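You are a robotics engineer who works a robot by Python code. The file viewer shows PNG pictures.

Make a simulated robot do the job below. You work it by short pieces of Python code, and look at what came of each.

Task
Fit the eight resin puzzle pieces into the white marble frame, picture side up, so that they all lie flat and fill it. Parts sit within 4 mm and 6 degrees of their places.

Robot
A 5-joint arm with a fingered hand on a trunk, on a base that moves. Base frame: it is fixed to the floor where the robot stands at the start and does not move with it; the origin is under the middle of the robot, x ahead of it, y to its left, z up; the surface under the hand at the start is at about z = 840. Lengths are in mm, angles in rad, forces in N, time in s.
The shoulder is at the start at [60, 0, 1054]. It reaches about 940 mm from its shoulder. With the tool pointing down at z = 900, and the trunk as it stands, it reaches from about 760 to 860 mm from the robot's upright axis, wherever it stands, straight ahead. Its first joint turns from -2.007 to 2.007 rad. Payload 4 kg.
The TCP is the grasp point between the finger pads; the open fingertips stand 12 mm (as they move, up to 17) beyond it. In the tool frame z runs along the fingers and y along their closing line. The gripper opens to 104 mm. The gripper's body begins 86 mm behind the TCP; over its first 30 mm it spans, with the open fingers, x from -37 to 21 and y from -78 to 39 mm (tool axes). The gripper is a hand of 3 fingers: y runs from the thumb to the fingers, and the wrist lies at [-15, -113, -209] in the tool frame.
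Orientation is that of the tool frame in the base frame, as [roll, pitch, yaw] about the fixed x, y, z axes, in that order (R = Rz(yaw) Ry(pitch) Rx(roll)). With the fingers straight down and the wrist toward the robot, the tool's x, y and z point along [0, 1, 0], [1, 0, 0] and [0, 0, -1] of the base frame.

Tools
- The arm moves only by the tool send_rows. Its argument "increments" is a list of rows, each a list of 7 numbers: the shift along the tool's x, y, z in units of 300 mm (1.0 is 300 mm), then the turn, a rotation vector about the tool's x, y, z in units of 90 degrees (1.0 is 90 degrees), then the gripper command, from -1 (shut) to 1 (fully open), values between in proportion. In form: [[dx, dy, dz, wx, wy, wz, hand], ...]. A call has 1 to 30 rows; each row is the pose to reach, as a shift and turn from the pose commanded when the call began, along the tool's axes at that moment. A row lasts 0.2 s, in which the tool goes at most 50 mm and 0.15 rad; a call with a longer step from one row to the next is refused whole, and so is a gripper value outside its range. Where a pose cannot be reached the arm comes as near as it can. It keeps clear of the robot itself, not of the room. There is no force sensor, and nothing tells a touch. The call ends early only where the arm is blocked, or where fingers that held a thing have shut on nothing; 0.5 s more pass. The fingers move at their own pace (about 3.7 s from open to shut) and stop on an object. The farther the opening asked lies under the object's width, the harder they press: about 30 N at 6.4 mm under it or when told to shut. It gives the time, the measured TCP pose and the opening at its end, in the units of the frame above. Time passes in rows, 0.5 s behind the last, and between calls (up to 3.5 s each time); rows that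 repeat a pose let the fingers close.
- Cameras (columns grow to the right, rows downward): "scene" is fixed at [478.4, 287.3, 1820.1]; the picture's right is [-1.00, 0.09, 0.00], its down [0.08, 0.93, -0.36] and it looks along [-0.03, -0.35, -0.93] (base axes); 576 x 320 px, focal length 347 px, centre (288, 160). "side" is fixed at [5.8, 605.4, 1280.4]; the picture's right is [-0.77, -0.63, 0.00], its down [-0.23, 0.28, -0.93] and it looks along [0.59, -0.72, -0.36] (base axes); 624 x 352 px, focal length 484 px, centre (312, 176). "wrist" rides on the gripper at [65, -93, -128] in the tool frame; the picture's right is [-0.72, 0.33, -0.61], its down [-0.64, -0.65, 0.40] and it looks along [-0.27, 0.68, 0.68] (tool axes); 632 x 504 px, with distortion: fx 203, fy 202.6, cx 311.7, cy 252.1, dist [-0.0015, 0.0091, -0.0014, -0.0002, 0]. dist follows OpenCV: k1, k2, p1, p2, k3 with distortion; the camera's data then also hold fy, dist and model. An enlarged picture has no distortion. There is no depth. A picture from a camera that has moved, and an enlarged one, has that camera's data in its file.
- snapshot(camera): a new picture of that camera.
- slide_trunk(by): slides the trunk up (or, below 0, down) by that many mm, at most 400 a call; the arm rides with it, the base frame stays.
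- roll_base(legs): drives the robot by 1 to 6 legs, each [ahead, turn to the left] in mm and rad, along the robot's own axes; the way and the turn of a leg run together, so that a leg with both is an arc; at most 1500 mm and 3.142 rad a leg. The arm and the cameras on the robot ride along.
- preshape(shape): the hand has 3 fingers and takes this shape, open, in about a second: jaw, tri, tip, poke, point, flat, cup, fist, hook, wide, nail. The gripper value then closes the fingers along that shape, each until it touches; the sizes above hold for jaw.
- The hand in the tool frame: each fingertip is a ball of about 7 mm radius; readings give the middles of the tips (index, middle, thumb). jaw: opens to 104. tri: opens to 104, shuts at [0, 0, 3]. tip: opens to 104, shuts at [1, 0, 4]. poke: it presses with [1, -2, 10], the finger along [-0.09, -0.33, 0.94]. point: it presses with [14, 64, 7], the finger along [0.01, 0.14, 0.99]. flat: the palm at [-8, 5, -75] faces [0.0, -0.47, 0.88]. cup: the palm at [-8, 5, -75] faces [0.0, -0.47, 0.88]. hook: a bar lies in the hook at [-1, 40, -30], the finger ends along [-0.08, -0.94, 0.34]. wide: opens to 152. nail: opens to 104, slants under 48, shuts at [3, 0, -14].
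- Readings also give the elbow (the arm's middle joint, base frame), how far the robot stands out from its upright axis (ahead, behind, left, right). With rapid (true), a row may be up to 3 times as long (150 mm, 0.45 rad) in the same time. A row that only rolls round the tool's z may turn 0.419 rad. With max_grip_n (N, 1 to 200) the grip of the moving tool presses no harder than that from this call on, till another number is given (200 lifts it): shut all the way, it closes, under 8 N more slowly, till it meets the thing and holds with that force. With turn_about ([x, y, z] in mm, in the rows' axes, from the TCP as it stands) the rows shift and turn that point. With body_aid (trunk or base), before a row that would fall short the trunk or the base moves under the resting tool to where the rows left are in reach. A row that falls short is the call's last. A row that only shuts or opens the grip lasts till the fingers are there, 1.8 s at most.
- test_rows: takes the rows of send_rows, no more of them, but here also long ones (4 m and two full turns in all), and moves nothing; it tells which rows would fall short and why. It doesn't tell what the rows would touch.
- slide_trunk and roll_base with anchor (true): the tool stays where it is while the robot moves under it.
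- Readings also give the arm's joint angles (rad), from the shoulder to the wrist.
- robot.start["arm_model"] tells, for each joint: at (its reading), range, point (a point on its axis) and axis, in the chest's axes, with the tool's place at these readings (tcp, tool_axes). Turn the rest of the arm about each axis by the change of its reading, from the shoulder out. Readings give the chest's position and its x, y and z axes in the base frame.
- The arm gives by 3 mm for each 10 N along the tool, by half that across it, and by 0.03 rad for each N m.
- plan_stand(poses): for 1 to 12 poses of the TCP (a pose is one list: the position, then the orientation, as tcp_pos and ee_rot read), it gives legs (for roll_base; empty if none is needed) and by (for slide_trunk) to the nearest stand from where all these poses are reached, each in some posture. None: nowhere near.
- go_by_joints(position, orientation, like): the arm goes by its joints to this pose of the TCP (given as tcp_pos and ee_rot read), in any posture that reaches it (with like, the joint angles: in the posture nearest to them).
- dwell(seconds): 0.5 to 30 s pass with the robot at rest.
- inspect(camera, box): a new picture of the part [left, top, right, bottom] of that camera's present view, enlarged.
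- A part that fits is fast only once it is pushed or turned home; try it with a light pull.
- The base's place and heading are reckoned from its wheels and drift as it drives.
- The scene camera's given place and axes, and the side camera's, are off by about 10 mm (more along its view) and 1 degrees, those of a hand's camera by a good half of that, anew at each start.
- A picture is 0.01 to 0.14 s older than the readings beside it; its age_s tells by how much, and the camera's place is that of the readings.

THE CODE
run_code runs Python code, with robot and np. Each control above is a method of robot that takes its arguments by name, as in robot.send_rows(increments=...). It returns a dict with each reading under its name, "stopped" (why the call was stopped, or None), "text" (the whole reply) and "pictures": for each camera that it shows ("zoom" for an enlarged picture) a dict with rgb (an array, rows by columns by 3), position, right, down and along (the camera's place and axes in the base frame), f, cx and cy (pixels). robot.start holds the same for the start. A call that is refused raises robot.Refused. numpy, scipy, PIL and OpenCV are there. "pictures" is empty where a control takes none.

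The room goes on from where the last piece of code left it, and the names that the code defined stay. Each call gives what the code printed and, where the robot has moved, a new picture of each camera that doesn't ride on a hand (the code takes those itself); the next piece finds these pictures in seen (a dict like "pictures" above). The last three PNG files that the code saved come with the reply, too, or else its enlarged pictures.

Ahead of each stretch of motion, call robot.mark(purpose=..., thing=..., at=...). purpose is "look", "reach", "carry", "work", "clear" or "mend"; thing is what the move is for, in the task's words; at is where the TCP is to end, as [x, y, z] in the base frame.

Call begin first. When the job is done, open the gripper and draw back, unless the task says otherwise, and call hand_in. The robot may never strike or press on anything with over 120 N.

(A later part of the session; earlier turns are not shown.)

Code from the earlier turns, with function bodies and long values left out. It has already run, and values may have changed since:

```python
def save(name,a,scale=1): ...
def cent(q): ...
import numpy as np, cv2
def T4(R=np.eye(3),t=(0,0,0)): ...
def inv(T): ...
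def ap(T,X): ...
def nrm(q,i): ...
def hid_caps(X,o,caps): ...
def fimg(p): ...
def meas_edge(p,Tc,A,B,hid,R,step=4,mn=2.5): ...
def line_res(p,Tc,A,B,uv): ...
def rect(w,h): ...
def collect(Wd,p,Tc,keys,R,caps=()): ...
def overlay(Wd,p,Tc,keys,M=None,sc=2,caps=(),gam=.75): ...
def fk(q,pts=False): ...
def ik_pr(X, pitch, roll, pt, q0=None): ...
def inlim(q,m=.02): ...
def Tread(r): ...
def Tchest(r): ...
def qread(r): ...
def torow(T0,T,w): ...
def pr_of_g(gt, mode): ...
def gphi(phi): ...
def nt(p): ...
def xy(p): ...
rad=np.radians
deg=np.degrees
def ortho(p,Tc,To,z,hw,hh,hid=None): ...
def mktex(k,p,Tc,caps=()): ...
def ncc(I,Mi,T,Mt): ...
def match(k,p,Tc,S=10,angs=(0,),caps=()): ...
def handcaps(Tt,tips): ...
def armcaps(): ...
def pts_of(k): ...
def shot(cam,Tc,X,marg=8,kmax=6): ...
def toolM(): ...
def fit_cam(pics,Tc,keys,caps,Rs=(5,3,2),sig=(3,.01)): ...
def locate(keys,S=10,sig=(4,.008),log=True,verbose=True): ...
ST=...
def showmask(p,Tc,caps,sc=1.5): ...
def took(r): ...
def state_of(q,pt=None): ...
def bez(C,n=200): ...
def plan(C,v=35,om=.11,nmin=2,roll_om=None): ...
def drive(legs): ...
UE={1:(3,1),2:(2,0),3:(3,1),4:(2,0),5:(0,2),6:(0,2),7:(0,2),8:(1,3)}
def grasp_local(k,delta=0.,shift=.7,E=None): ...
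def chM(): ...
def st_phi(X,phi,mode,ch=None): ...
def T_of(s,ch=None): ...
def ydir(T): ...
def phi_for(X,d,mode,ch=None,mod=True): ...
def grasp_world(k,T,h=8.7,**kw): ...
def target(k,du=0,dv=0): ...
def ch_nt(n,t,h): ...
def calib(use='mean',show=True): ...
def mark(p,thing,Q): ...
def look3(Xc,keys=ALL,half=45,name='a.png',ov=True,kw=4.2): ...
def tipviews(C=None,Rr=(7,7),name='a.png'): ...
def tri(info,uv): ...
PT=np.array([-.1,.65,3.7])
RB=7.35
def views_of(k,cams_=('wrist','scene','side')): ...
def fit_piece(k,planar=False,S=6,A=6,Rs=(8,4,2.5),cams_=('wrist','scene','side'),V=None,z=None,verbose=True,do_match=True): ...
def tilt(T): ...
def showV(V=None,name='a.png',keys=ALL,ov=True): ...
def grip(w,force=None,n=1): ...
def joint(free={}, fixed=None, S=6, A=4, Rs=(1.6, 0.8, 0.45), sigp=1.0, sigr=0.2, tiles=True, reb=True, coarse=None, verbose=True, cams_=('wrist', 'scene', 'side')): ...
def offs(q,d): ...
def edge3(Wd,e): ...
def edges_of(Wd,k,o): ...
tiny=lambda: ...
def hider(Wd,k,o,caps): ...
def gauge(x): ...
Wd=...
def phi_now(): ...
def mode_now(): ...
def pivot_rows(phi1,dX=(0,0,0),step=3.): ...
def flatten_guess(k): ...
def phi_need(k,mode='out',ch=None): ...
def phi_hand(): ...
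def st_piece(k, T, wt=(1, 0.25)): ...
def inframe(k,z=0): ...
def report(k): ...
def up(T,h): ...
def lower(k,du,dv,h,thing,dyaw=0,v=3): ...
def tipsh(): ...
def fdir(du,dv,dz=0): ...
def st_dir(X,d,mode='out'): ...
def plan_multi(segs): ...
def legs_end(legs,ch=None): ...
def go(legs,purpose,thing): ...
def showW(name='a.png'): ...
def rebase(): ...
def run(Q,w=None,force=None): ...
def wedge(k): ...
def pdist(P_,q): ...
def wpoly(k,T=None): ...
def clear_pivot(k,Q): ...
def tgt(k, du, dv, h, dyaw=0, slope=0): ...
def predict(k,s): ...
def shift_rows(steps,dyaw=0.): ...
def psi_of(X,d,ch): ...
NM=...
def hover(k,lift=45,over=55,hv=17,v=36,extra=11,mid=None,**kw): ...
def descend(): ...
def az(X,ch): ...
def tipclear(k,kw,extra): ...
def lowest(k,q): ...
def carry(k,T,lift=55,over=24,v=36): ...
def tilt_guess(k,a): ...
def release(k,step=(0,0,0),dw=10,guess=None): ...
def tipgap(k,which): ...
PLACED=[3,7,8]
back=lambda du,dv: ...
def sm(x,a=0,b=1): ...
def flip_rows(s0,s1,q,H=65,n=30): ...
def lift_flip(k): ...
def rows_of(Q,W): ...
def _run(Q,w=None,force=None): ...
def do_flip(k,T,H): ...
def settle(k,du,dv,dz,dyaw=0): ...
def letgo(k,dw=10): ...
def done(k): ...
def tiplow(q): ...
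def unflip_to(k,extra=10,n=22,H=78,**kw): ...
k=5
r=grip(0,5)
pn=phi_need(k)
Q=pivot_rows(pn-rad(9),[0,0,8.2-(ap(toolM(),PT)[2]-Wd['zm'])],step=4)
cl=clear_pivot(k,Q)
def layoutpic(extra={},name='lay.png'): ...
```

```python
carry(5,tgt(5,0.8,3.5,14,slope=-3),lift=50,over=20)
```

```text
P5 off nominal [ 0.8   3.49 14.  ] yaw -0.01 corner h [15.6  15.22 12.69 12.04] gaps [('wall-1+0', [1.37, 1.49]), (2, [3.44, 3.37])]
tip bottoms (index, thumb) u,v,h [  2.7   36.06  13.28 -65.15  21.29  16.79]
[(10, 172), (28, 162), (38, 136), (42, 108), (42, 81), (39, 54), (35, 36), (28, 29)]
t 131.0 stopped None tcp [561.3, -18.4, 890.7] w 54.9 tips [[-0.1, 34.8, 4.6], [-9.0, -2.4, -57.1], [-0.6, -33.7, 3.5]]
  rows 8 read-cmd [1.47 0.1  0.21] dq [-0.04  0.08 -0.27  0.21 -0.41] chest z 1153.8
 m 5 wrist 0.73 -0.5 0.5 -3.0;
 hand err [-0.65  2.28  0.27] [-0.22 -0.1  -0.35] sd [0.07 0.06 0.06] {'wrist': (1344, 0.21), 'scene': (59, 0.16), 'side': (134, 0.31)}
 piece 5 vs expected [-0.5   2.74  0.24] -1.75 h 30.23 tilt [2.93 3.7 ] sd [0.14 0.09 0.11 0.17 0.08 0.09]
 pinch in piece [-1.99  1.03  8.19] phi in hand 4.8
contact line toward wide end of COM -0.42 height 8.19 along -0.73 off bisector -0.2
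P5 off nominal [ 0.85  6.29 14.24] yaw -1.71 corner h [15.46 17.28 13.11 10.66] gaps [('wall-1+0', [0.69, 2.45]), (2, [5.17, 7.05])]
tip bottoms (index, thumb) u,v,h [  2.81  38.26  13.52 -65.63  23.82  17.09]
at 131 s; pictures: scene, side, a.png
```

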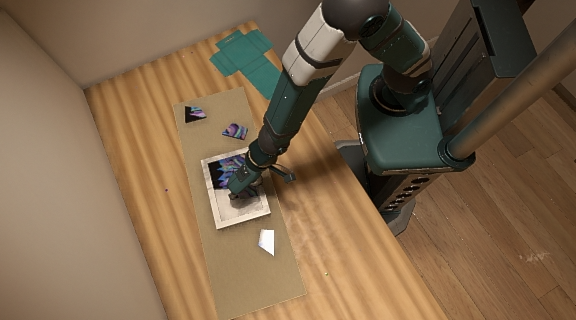

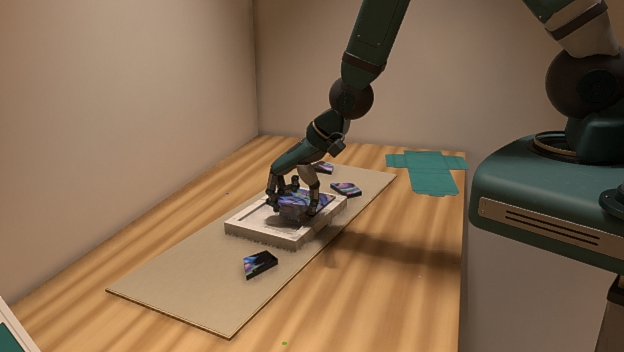

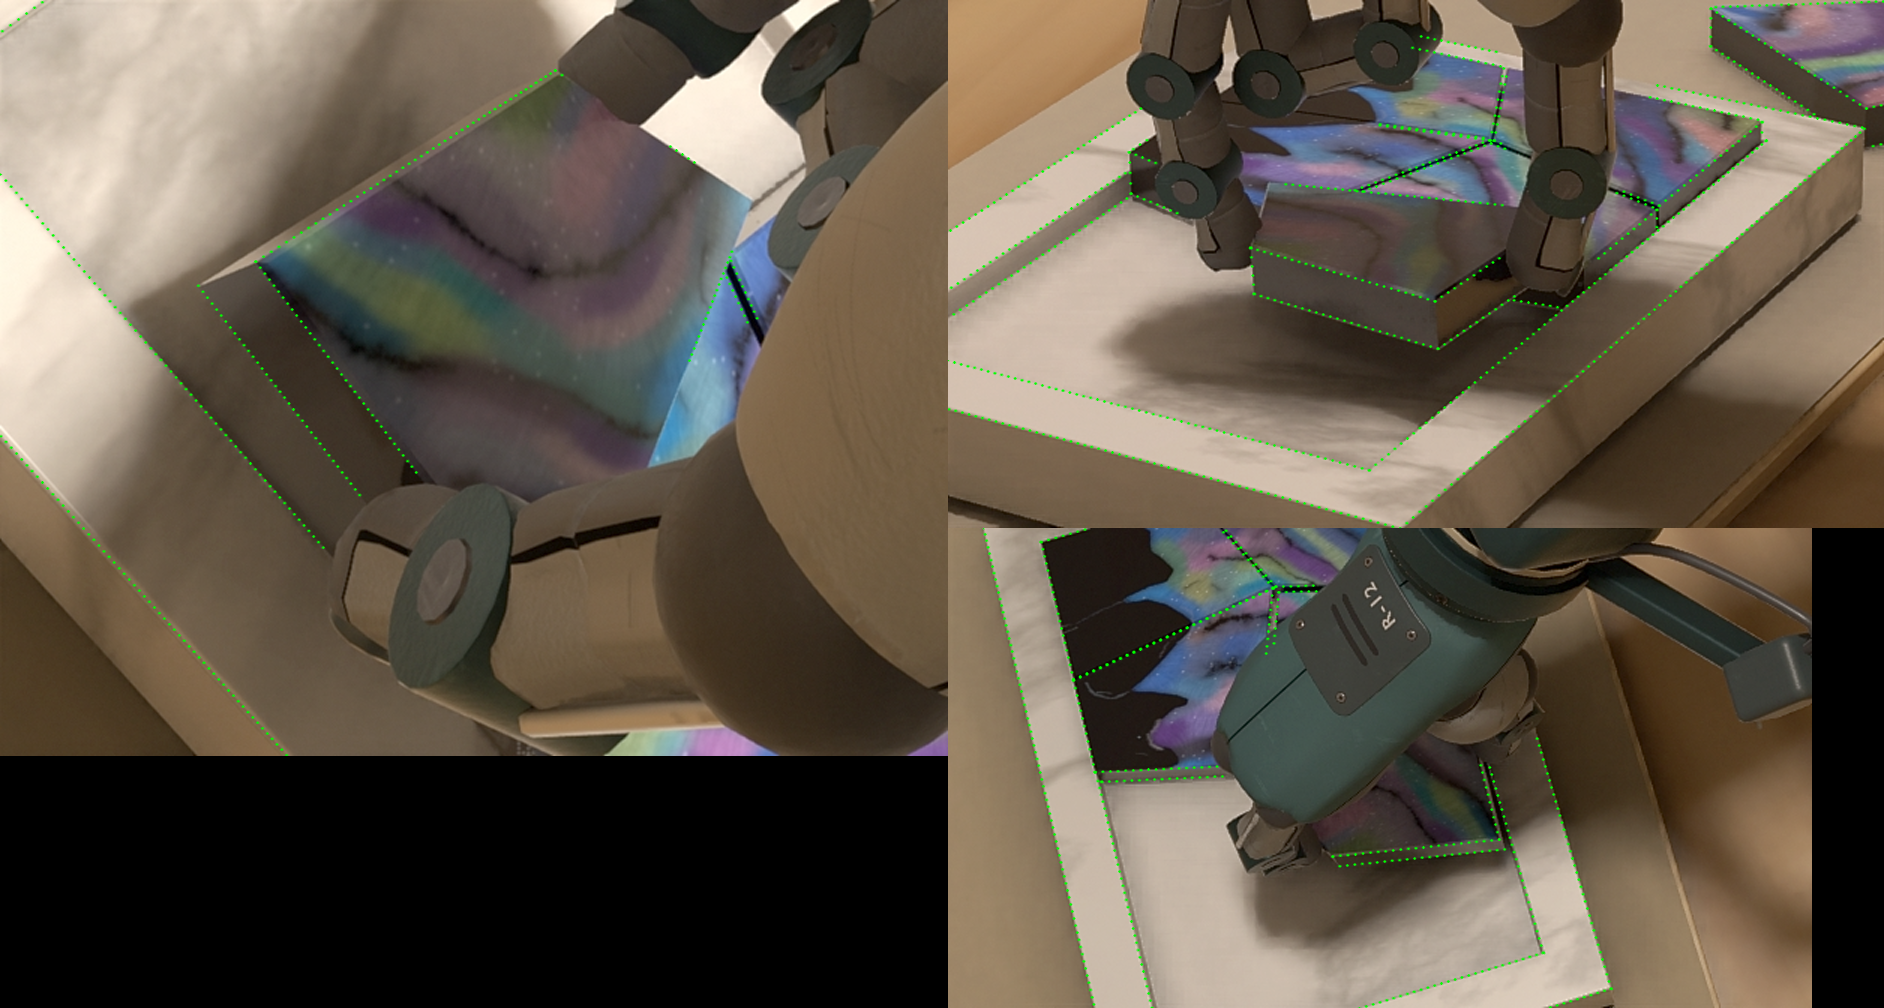

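```python
k=5
Q=shift_rows([(0,-3.5,-2.5),(0,-4.3,-6.5),(0,-4.8,-10.1),(-0.1,-6.3,-10.1),(-0.2,-7.8,-10.1)],dyaw=1.7); mark('carry',NM[k],Q); run(Q)
Wd['T'][2]=T4(np.eye(3),fdir(0,-1.4))@Wd['T'][2]
joint({k:6,2:3},A=2,S=3,Rs=(2,1.2,.7,.4)); wedge(k); report(k); report(2); tipsh(); showV()
```

```text
t 132.3 stopped None tcp [562.9, -26.3, 880.7] w 55.0 tips [[-0.1, 34.8, 4.6], [-9.0, -2.4, -57.1], [-0.6, -33.7, 3.5]]
  rows 5 read-cmd [ 1.76 -0.18  0.32] dq [-0.03  0.04 -0.32  0.26 -0.34] chest z 1153.8
 m 5 wrist 0.75 -0.5 0.0 1.0; m 2 wrist -1.0 -3.0 -3.0 -2.0;
 hand err [-0.03 -0.46 -0.25] [-0.3  -0.08 -0.02] sd [0.08 0.05 0.05] {'wrist': (1238, 0.2), 'scene': (78, 0.28), 'side': (180, 0.23)}
 piece 5 vs expected [-0.68 -0.2   0.  ] 0.7 h 20.17 tilt [1.19 3.44] sd [0.19 0.11 0.12 0.15 0.1  0.11]
 piece 2 vs expected [ 0.41 -0.46  0.  ] -0.09 h 16.00 tilt [0. 0.] sd [0.13 0.16 0.22]
 pinch in piece [-1.16  1.13  8.  ] phi in hand 4.31
contact line toward wide end of COM 0.20 height 8.00 along -0.18 off bisector -0.9
P5 off nominal [ 0.   -1.71  4.17] yaw -0.09 corner h [5.77 6.12 2.82 1.5 ] gaps [('wall-1+0', [0.55, 0.76]), (2, [0.4, 0.28])]
P2 off nominal [ 0.02 -1.13  0.  ] yaw -0.09 corner h [0. 0. 0. 0.] gaps [('wall-1+0', [0.67, 0.6]), (7, [0.16, 0.27]), (8, [1.33, 1.19])]
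tip bottoms (index, thumb) u,v,h [  2.42  30.53   3.13 -65.87  15.04   6.77]
at 132 s; pictures: scene, side, a.png
```

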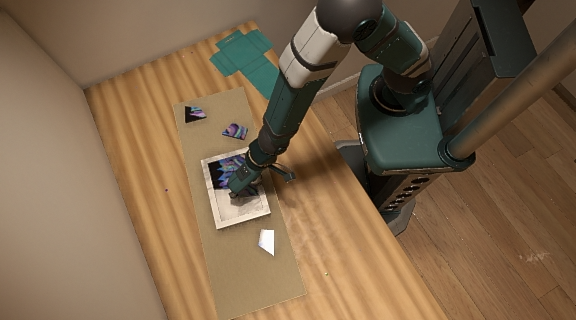

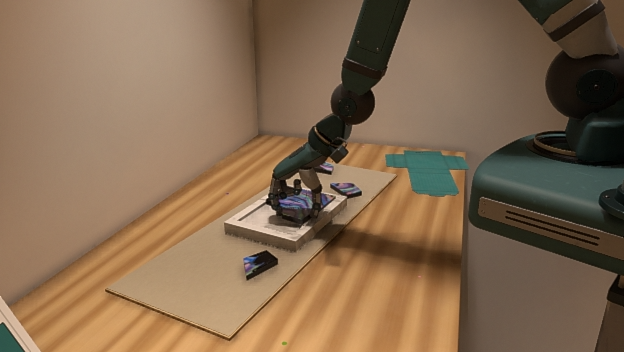

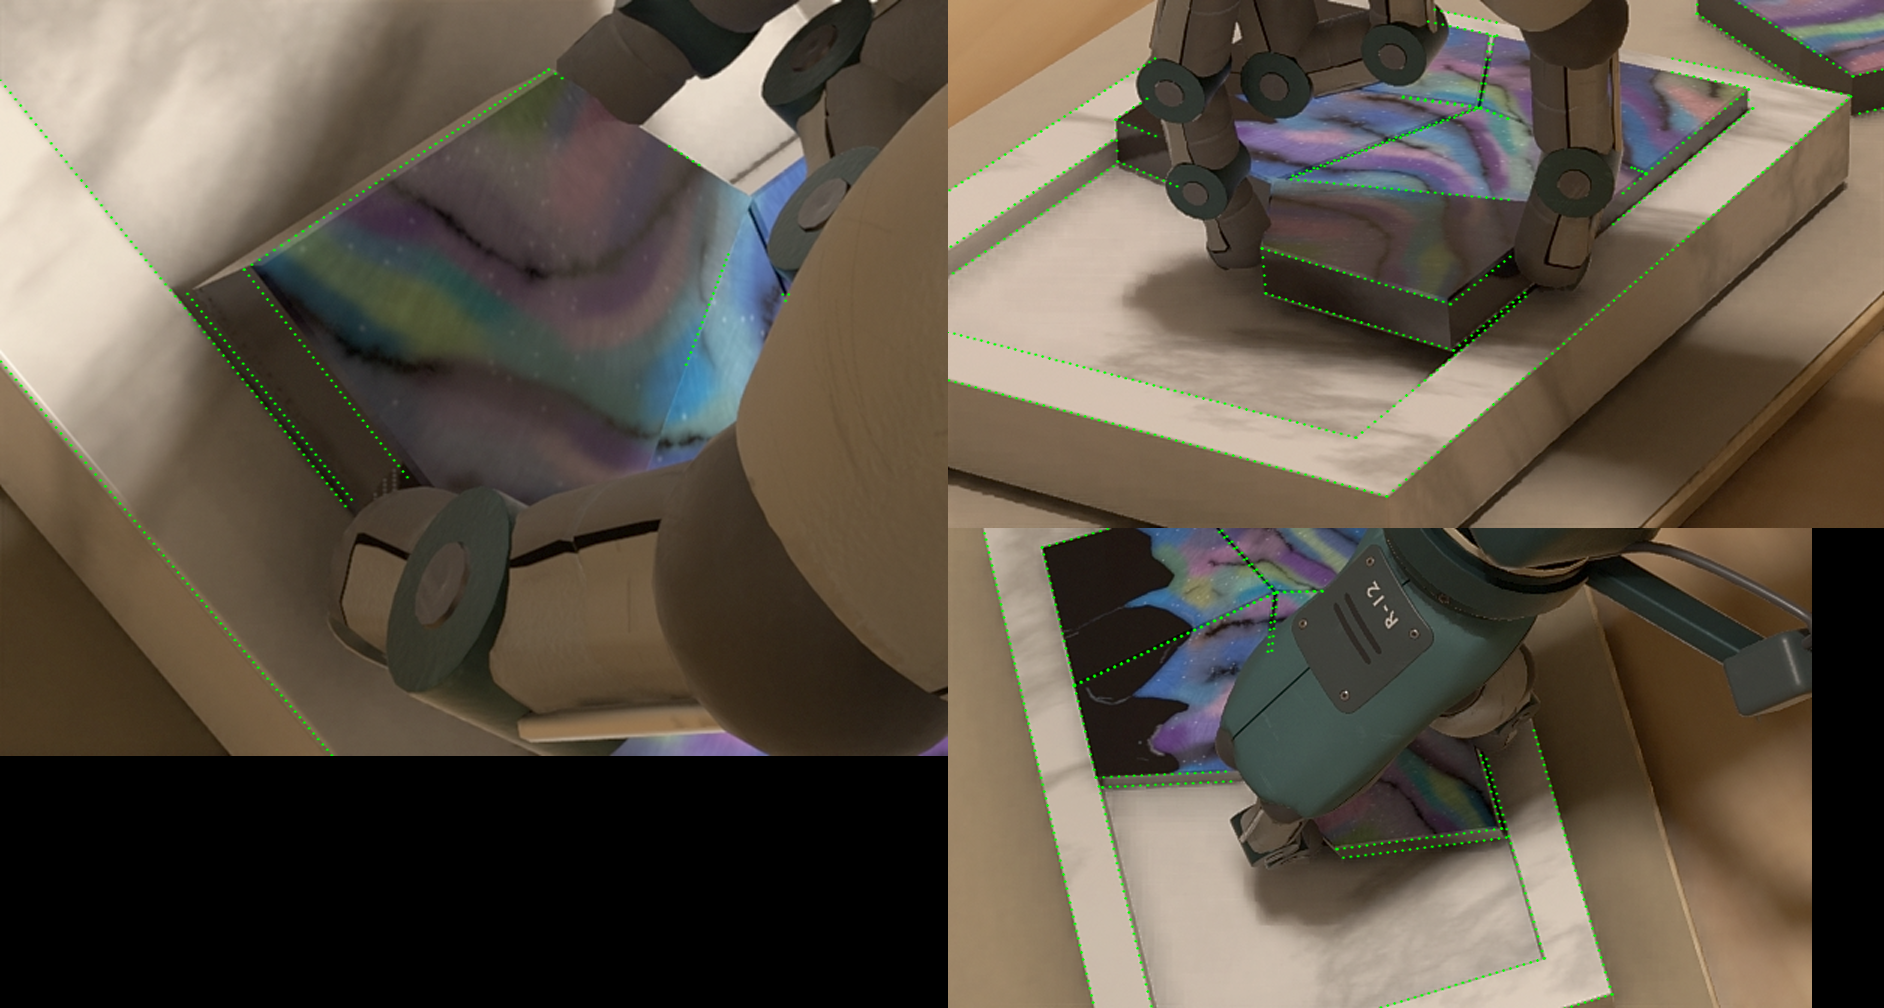

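```python
letgo(5,dw=8); print(tipgap(5,0),tipgap(5,2))
```

```text
t 133.4 stopped None tcp [562.8, -26.8, 880.9] w 63.9 tips [[-0.1, 38.5, 3.8], [-9.1, -2.6, -51.1], [-0.1, -39.6, 3.2]]
  rows 1 read-cmd [ 1.66 -0.68  0.52] dq [-0.03  0.04 -0.27  0.26 -0.45] chest z 1153.8
 m 5 wrist 0.79 -0.5 0.5 -1.0;
 hand err [-0.02 -0.34  0.13] [-0.33 -0.09 -0.02] sd [0.09 0.06 0.05] {'wrist': (1300, 0.22), 'scene': (43, 0.87), 'side': (129, 0.16)}
 piece 5 vs expected [ 0.73 -1.13 -0.06] -0.23 h 15.94 tilt [-1.01  0.18] sd [0.17 0.09 0.12 0.14 0.08 0.08]
P5 off nominal [ 0.49 -2.96 -0.06] yaw -0.32 corner h [ 0.36 -0.58 -0.35  0.25] gaps [('wall-1+0', [0.89, 1.3]), (2, [-1.08, -0.88])]
tip bottoms (index, thumb) u,v,h [  6.67  31.17   3.01 -70.3   13.74   7.15]
1.9825710702073112 3.310117299343384
at 133 s; pictures: scene, side, a.png
```

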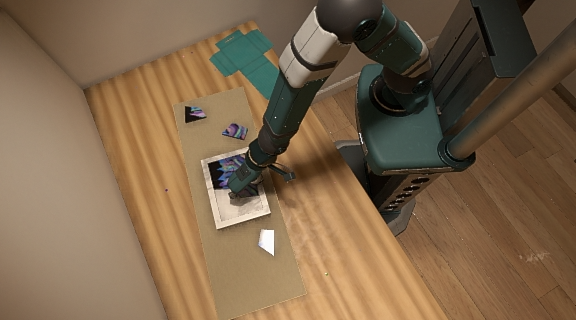

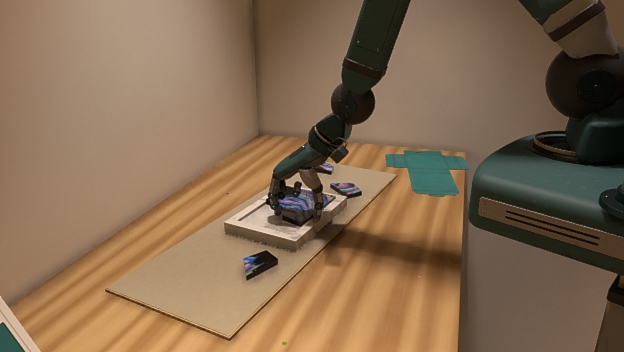

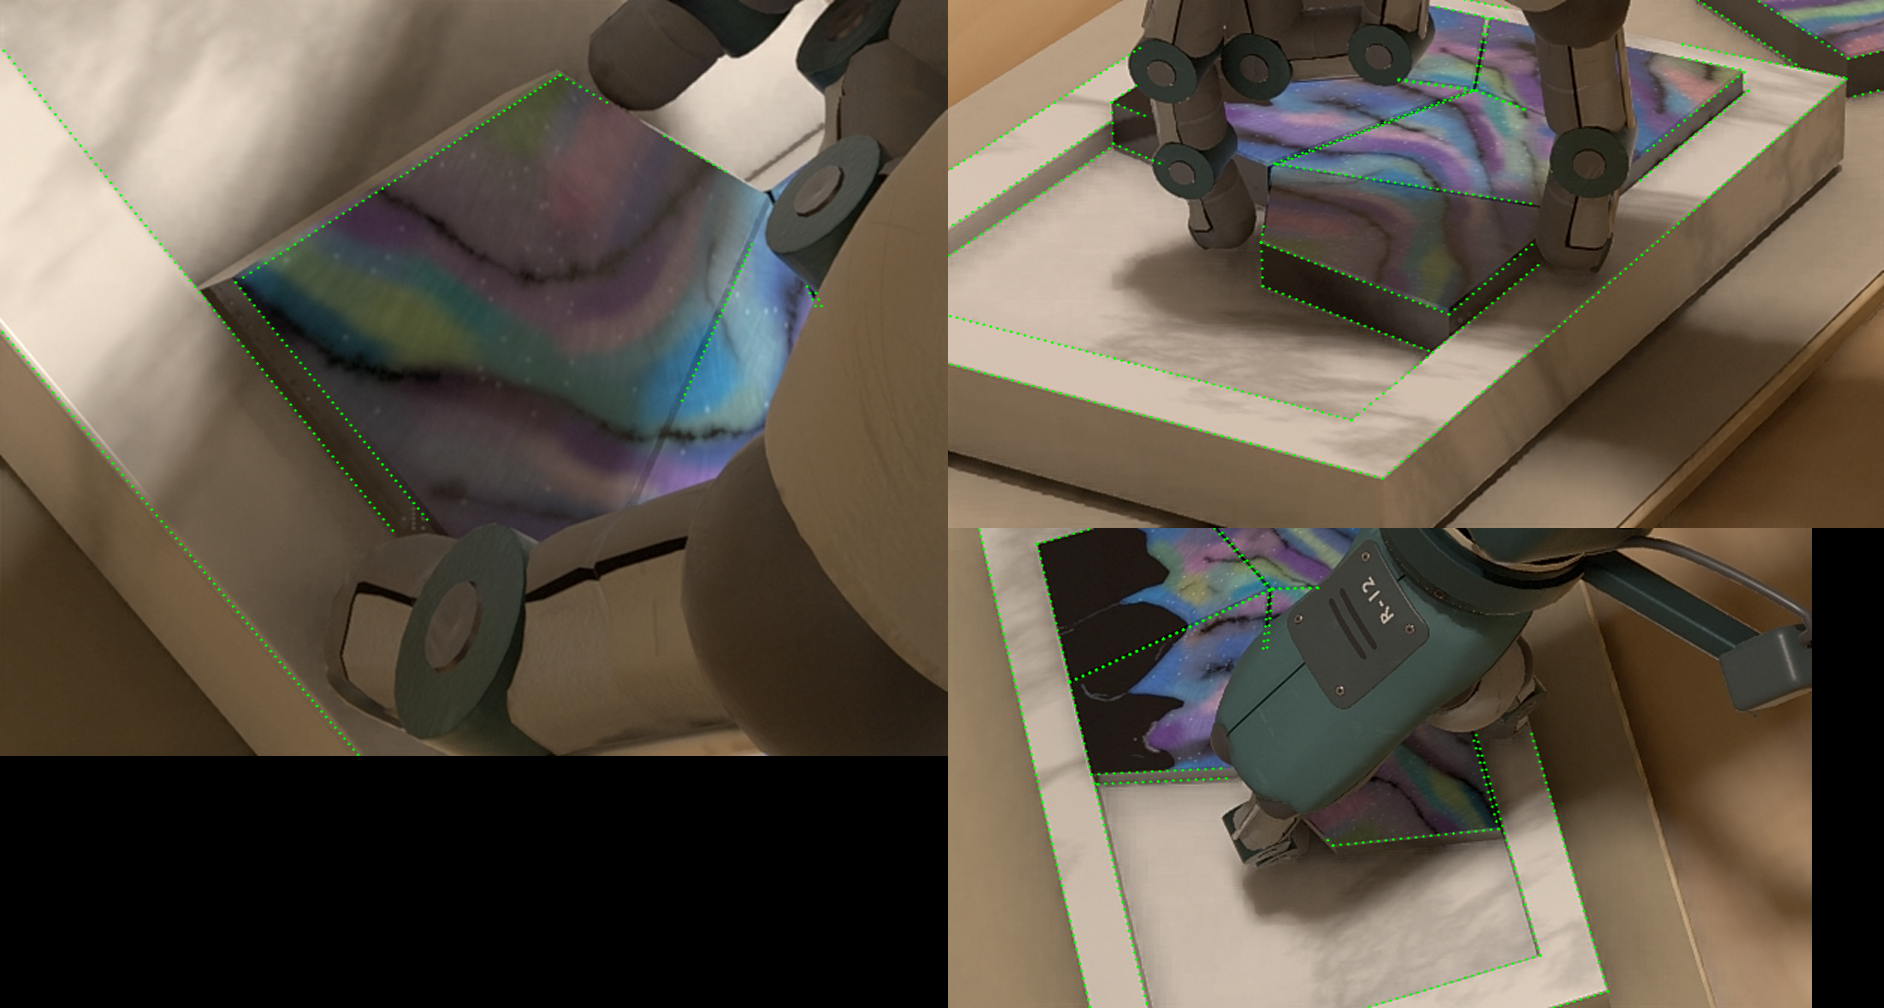

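```python
Wd['T'][5]=target(5,0.4,-1.8); print(Wd['T'][5][2,3]-Wd['zm'])
joint({5:3},S=0,Rs=(1,.7,.4,.4)); report(5); print(tipgap(5,0)); showV()
```

```text
16.0

 hand err [ 0.    0.02 -0.01] [-0.34 -0.1  -0.01] sd [0.07 0.05 0.05] {'wrist': (1315, 0.22), 'scene': (67, 0.2), 'side': (128, 0.19)}
 piece 5 vs expected [-0.19 -0.28  0.  ] -0.38 h 16.00 tilt [0. 0.] sd [0.09 0.07 0.09]
P5 off nominal [ 0.16 -2.04  0.  ] yaw -0.38 corner h [0. 0. 0. 0.] gaps [('wall-1+0', [0.53, 1.0]), (2, [-0.17, 0.11])]
1.8766036705574498
at 133 s; pictures: a.png
```

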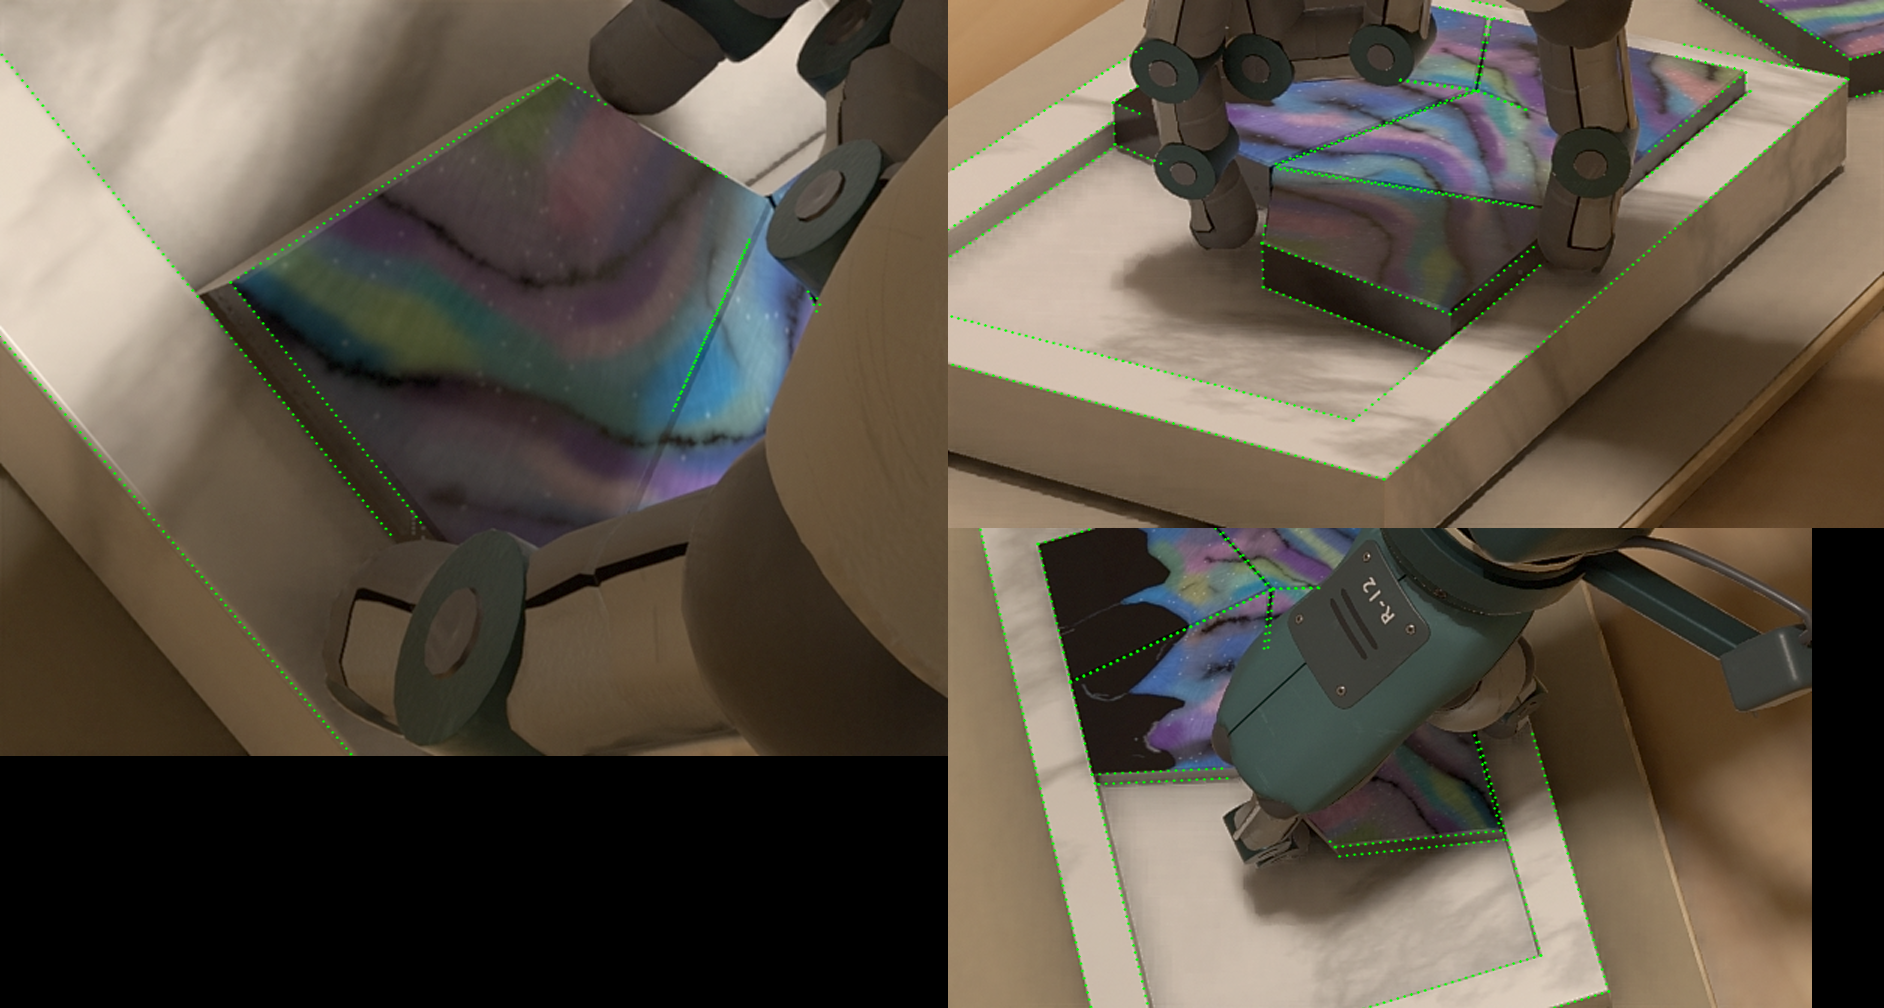

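```python
done(5)
def wl(k,**kw):
    q=Wd['shape'][k]; i,j=UE[k]; n1,n2=nrm(q,i),nrm(q,j); wd=-(n1+n2); sn=np.linalg.norm(wd)/2; wd/=2*sn
    gl=grasp_local(k,**kw); p=sum(gl[:2])/2
    Xg,d,w,mg=grasp_world(k,Wd['T'][k],**kw); T=T_of(st_dir(Xg,d)); xl=(inv(Wd['T'][k])@T)[:2,0]
    print(k,kw,'toward wide %.2f'%((p-cent(q))@wd+RB*sn),'wide.x %.2f'%(wd@xl),'half wedge %.1f'%deg(np.arcsin(sn)),'phi %.1f'%deg(phi_for(Xg,d,'out')),'w %.1f mg %.1f'%(w,mg),'frame pos',ap(inv(Wd['T']['F']),Xg))
for k in (1,6,4,5,2):
    for s in (0,1.4): wl(k,shift=s)
```

```text
1 {'shift': 0} toward wide 0.00 wide.x 0.93 half wedge 13.9 phi 21.1 w 56.1 mg 12.3 frame pos [  67.56 -279.57    8.7 ]
1 {'shift': 1.4} toward wide 1.40 wide.x 0.93 half wedge 13.9 phi 21.0 w 56.8 mg 13.8 frame pos [  67.46 -278.17    8.7 ]
6 {'shift': 0} toward wide 0.00 wide.x 0.94 half wedge 12.1 phi 19.4 w 53.7 mg 7.3 frame pos [-46.83 172.5    8.7 ]
6 {'shift': 1.4} toward wide 1.40 wide.x 0.94 half wedge 12.1 phi 19.3 w 54.3 mg 5.8 frame pos [-47.95 173.35   8.7 ]
4 {'shift': 0} toward wide -0.00 wide.x 0.94 half wedge 12.1 phi -20.8 w 62.1 mg 13.3 frame pos [ -48.68 -176.25    8.7 ]
4 {'shift': 1.4} toward wide 1.40 wide.x 0.93 half wedge 12.1 phi -20.9 w 62.7 mg 11.9 frame pos [ -47.69 -175.26    8.7 ]
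5 {'shift': 0} toward wide -0.00 wide.x -1.00 half wedge 13.9 phi 3.4 w 58.2 mg 12.2 frame pos [-31.29  22.79  24.7 ]
5 {'shift': 1.4} toward wide 1.40 wide.x -1.00 half wedge 13.9 phi 3.6 w 58.9 mg 13.6 frame pos [-30.97  21.43  24.7 ]
2 {'shift': 0} toward wide -0.00 wide.x 0.99 half wedge 9.6 phi -8.5 w 58.8 mg 11.5 frame pos [-30.53 -21.72  24.7 ]
2 {'shift': 1.4} toward wide 1.40 wide.x 0.99 half wedge 9.6 phi -8.6 w 59.3 mg 10.1 frame pos [-30.3  -20.34  24.7 ]
at 133 s; pictures: none, as the robot has not moved
```

```python
k=1
hover(k,lift=40,over=55,shift=1.4,h=8.2,extra=10,v=40)
joint({k:3},S=6,A=2,sigp=2,Rs=(3,2,1.2,.7,.4)); print(tipclear(k,ST['gr'][1],10)); showV()
```

```text
phi 21.0 w 56.8 margin 13.8
[38, 46, 51, 54, 56, 56, 55, 53, 49, 43, 34, 25]
t 136.3 stopped None tcp [720.9, -301.3, 878.8] w 63.9 tips [[-0.2, 40.1, 2.6], [-9.6, -4.0, -46.8], [0.2, -40.5, 3.2]]
  rows 12 read-cmd [ 4.09 -1.05  1.81] dq [-0.2  -0.02 -0.38  0.24 -0.3 ] chest z 1153.8
 m 1 wrist 0.74 -3.0 0.5 1.0;
 hand err [0.31 1.47 1.31] [-0.24 -0.34  0.15] sd [0.07 0.08 0.11] {'wrist': (853, 0.23), 'scene': (62, 0.34), 'side': (137, 0.25)}
 piece 1 vs expected [-0.25  0.2   0.  ] 0.1 h 0.00 tilt [0. 0.] sd [0.1  0.13 0.07]
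(np.float64(88.11001684240024), np.float64(56.77071744781027))
at 136 s; pictures: scene, side, a.png
```

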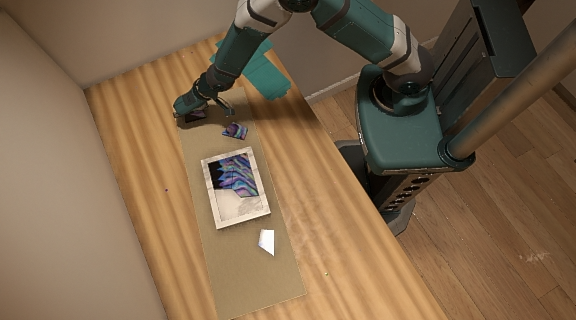

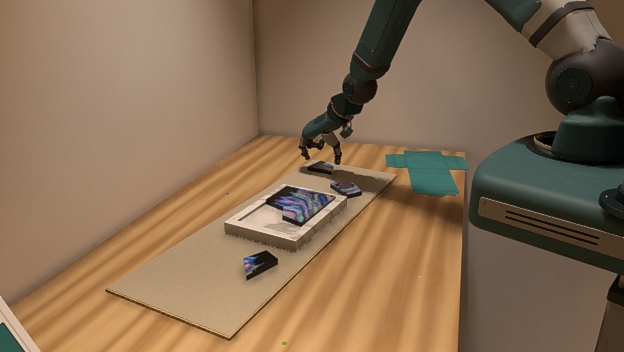

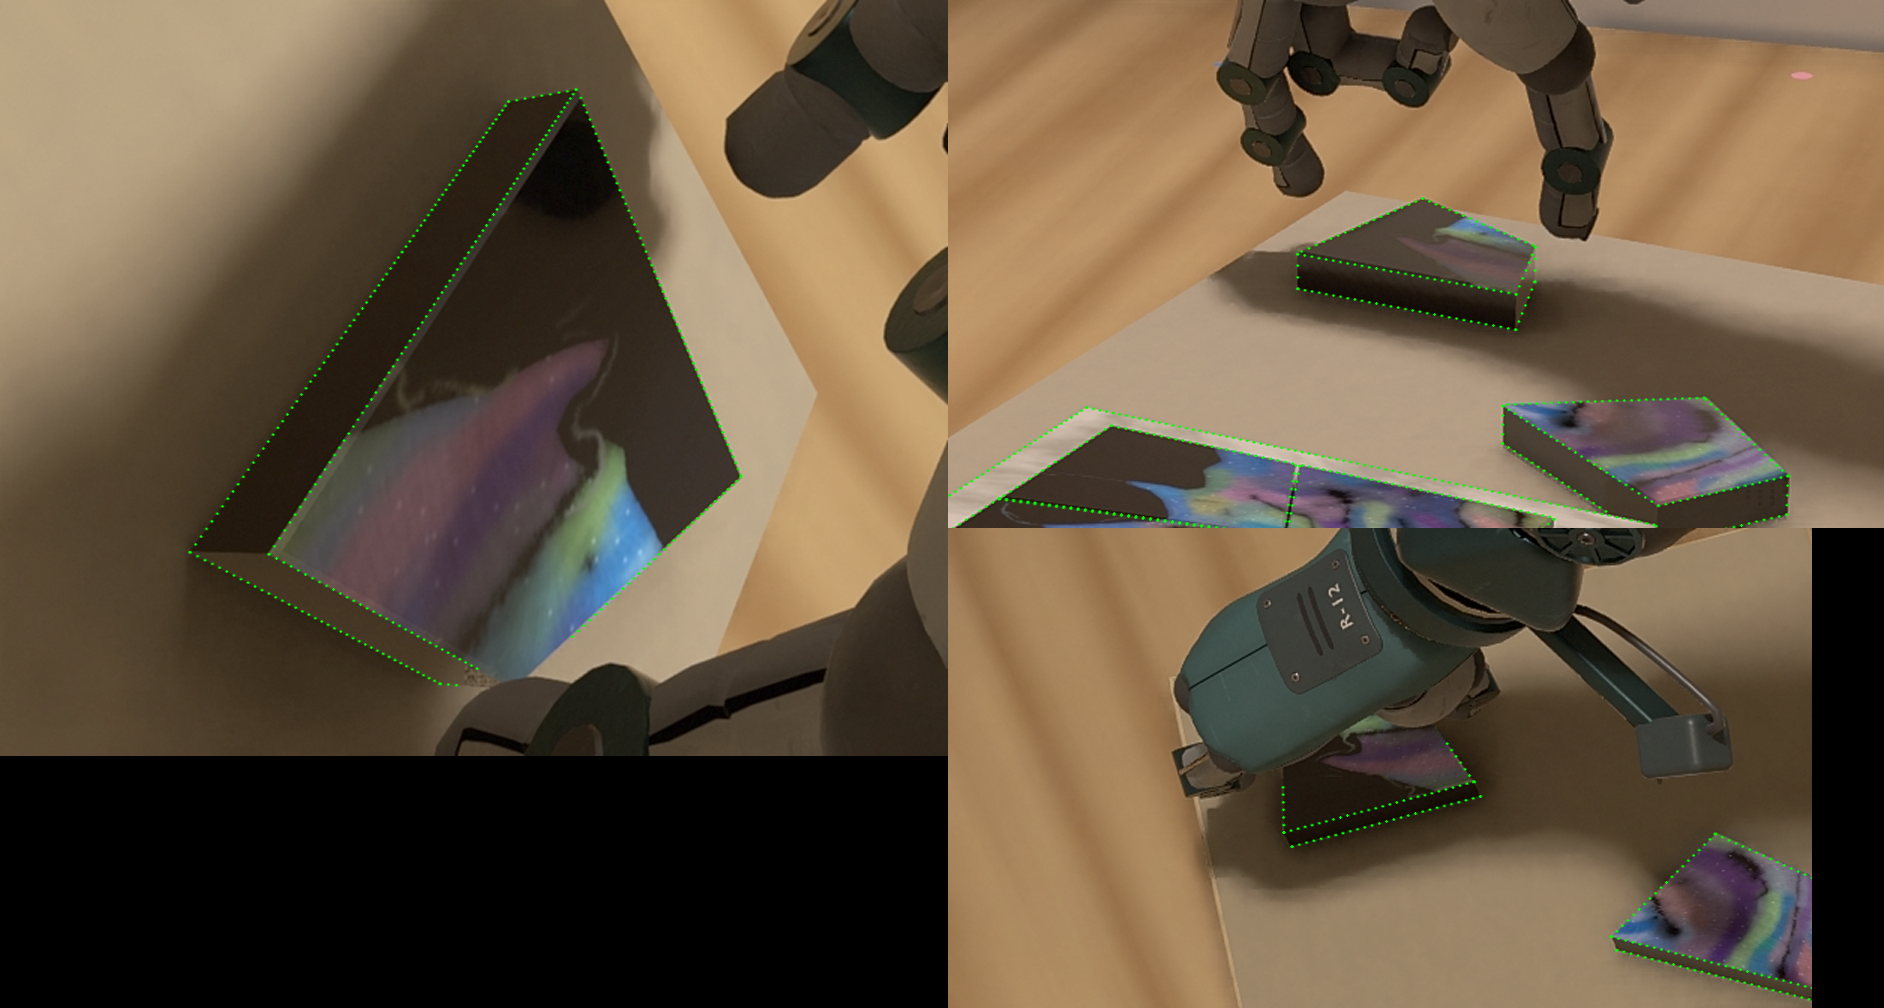

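```python
joint({5:3,2:3,8:3},S=0,cams_=('scene','side'),reb=False,Rs=(1,.7,.4)); [report(j) for j in (5,2,8)]
descend(); showV()
```

```text
hand err [0. 0. 0.] [-0.24 -0.34  0.  ] sd [1. 1. 1.] {'scene': (366, 0.22), 'side': (441, 0.14)}
 piece 5 vs expected [0.07 0.05 0.  ] 0.18 h 16.00 tilt [0. 0.] sd [0.1  0.07 0.1 ]
 piece 2 vs expected [0.   0.08 0.  ] -0.05 h 16.00 tilt [0. 0.] sd [0.08 0.09 0.12]
 piece 8 vs expected [ 0.02 -0.02  0.  ] 0.01 h 16.00 tilt [0. 0.] sd [0.08 0.09 0.13]
P5 off nominal [ 0.24 -2.01  0.  ] yaw -0.20 corner h [0. 0. 0. 0.] gaps [('wall-1+0', [0.68, 0.99]), (2, [-0.07, -0.07])]
P2 off nominal [ 0.03 -1.05  0.  ] yaw -0.14 corner h [0. 0. 0. 0.] gaps [('wall-1+0', [0.67, 0.62]), (7, [0.22, 0.37]), (5, [-0.07, -0.07]), (8, [1.33, 1.24])]
P8 off nominal [ 0.4  -1.21  0.  ] yaw -0.08 corner h [0. 0. 0. 0.] gaps [('wall+1+0', [0.19, 0.24]), (3, [0.28, 0.0]), (2, [1.24, 1.33])]
t 137.6 stopped None tcp [719.1, -300.9, 861.3] w 63.9 tips [[-0.2, 40.1, 2.6], [-9.6, -4.0, -46.8], [0.2, -40.5, 3.2]]
  rows 5 read-cmd [2.84 0.61 2.62] dq [-0.21 -0.21 -0.24  0.33 -0.2 ] chest z 1153.8

 hand err [-0.27  0.27  0.87] [-0.18 -0.27 -0.03] sd [0.1 0.1 0.1] {'wrist': (715, 0.14), 'scene': (48, 0.44), 'side': (135, 0.28)}
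 piece 1 vs expected [0.01 0.07 0.  ] -0.02 h 0.00 tilt [0. 0.] sd [0.12 0.15 0.08]
contact line toward wide end of COM 1.67 height 9.07 along -0.22 off bisector -0.0
at 138 s; pictures: scene, side, a.png
```

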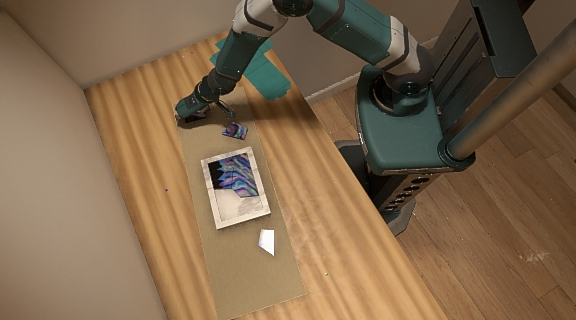

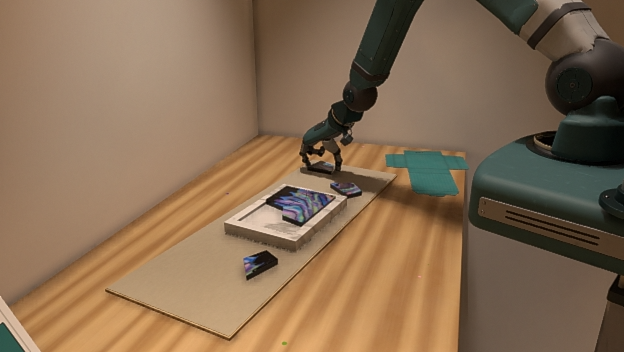

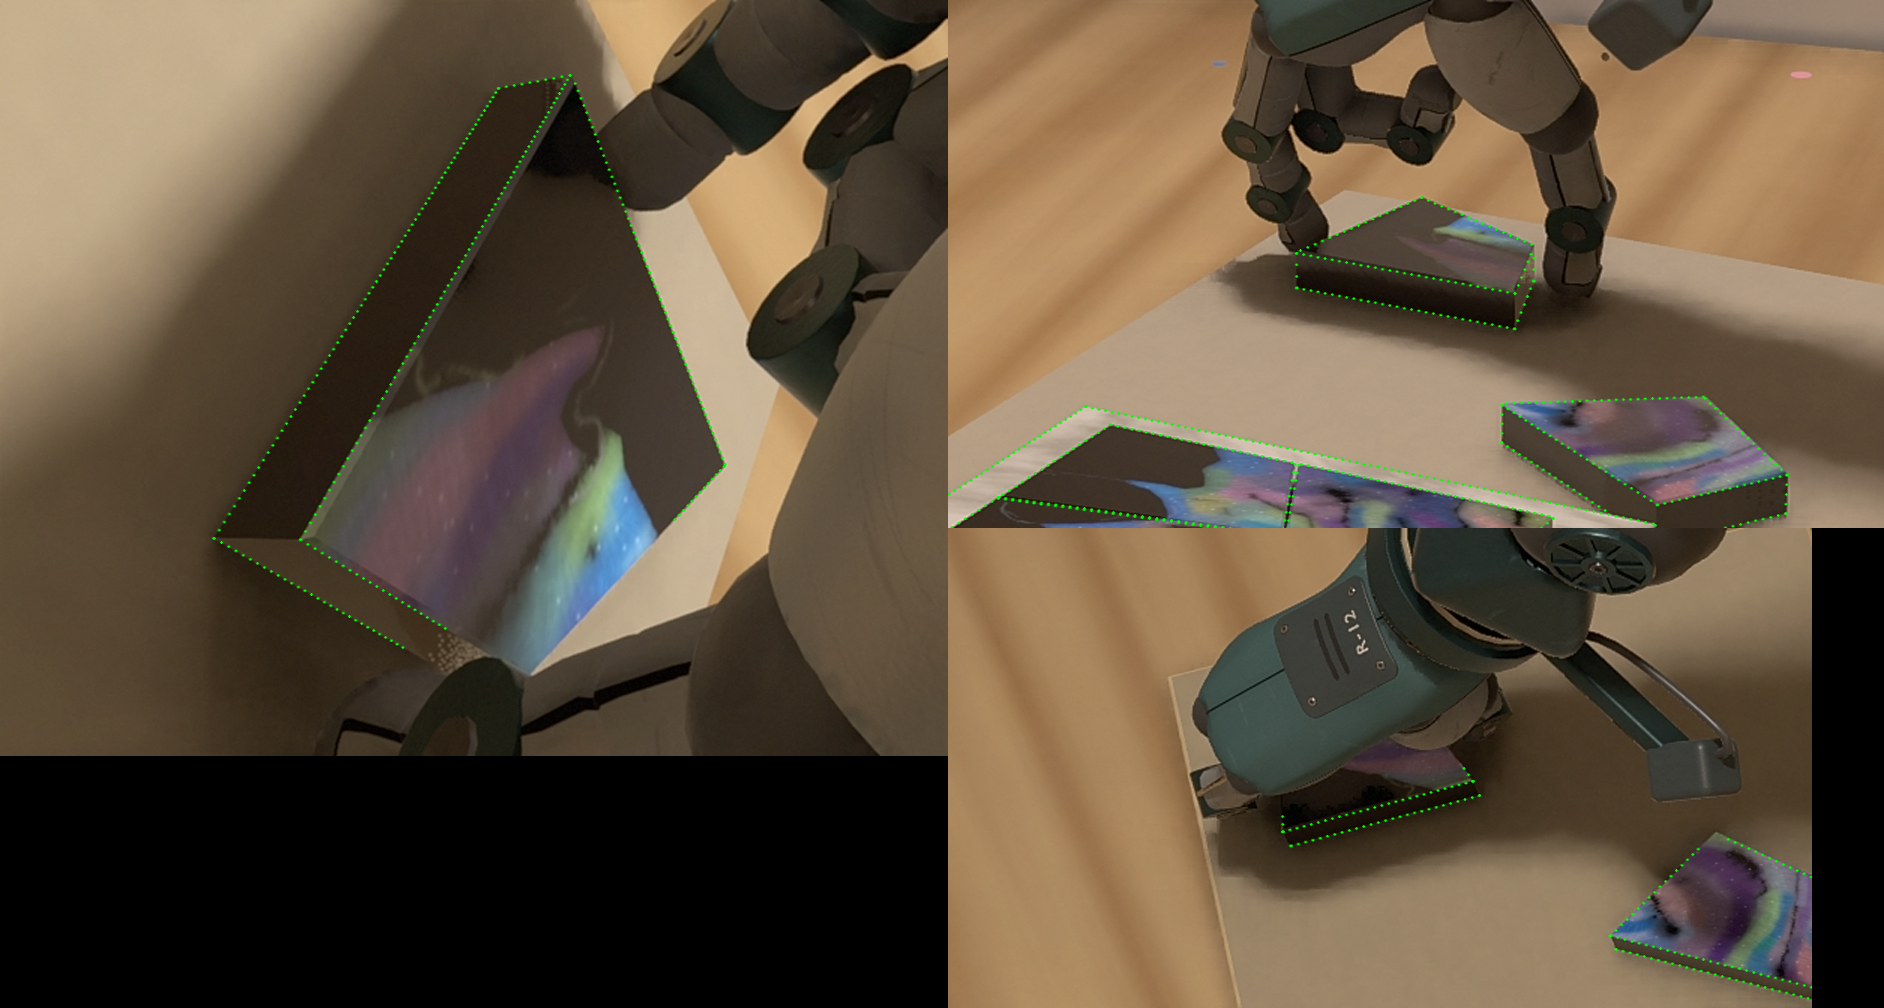

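```python
k=1
Q=shift_rows([(0,0,-0.9)]*2); r=run(Q,[ST['w'],0],5)
joint({k:3},S=0); wedge(k)
ST['held']=k; ST['G']=inv(toolM())@Wd['T'][k]
pn=phi_need(k); print('need',deg(pn),'now',deg(phi_now()))
Q=pivot_rows(pn-rad(9),[0,0,8.0-(ap(toolM(),PT)[2]-Wd['zm'])],step=4); cl=clear_pivot(k,Q); print(cl,len(Q))
assert r['gripper_width']>48 and ap(toolM(),PT)[2]-Wd['zm']<8.85
mark('carry',NM[k]+', turned on the mat',Q); run(Q); flatten_guess(k); joint({k:6},A=5,S=6); wedge(k); showV()
print('need',deg(phi_need(k)),'have',deg(phi_hand()))
```

```text
t 138.9 stopped None tcp [719.5, -301.0, 862.0] w 53.4 tips [[0.0, 33.3, 4.8], [-9.1, -3.6, -50.6], [0.0, -35.9, 3.1]]
  rows 2 read-cmd [3.24 0.51 4.22] dq [-0.21 -0.11 -0.31  0.36 -0.2 ] chest z 1153.8

 hand err [-0.12  0.19  0.04] [-0.18 -0.27  0.02] sd [0.12 0.13 0.12] {'wrist': (667, 0.12), 'scene': (52, 0.54), 'side': (110, 0.31)}
 piece 1 vs expected [-1.9  -0.41  0.  ] 0.35 h 0.00 tilt [0. 0.] sd [0.15 0.18 0.09]
contact line toward wide end of COM 1.77 height 8.21 along 1.64 off bisector -0.3
need 4.2069073304052775 now 21.032618992088892
{} 8
t 140.9 stopped None tcp [718.2, -304.1, 859.3] w 52.8 tips [[-0.8, 31.4, 4.4], [-8.9, -2.4, -57.6], [0.0, -35.9, 3.1]]
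  rows 8 read-cmd [ 1.62 -1.4   1.46] dq [-0.08 -0.13 -0.28  0.22 -0.14] chest z 1153.8
 m 1 wrist 0.87 -0.5 0.5 -2.0;
 hand err [ 0.25 -0.03  0.25] [-0.04 -0.06 -0.25] sd [0.13 0.08 0.18] {'wrist': (292, 0.13), 'scene': (71, 0.14), 'side': (82, 0.16)}
 piece 1 vs expected [ 0.33 -0.4   0.33] -0.03 h 0.12 tilt [ 0.51 -0.28] sd [0.2  0.15 0.13 0.16 0.09 0.11]
 pinch in piece [0.65 0.32 8.12] phi in hand -4.27
contact line toward wide end of COM 2.17 height 8.12 along 1.52 off bisector -0.6
need 4.182955500330016 have -4.268199680179135
at 141 s; pictures: scene, side, a.png
```

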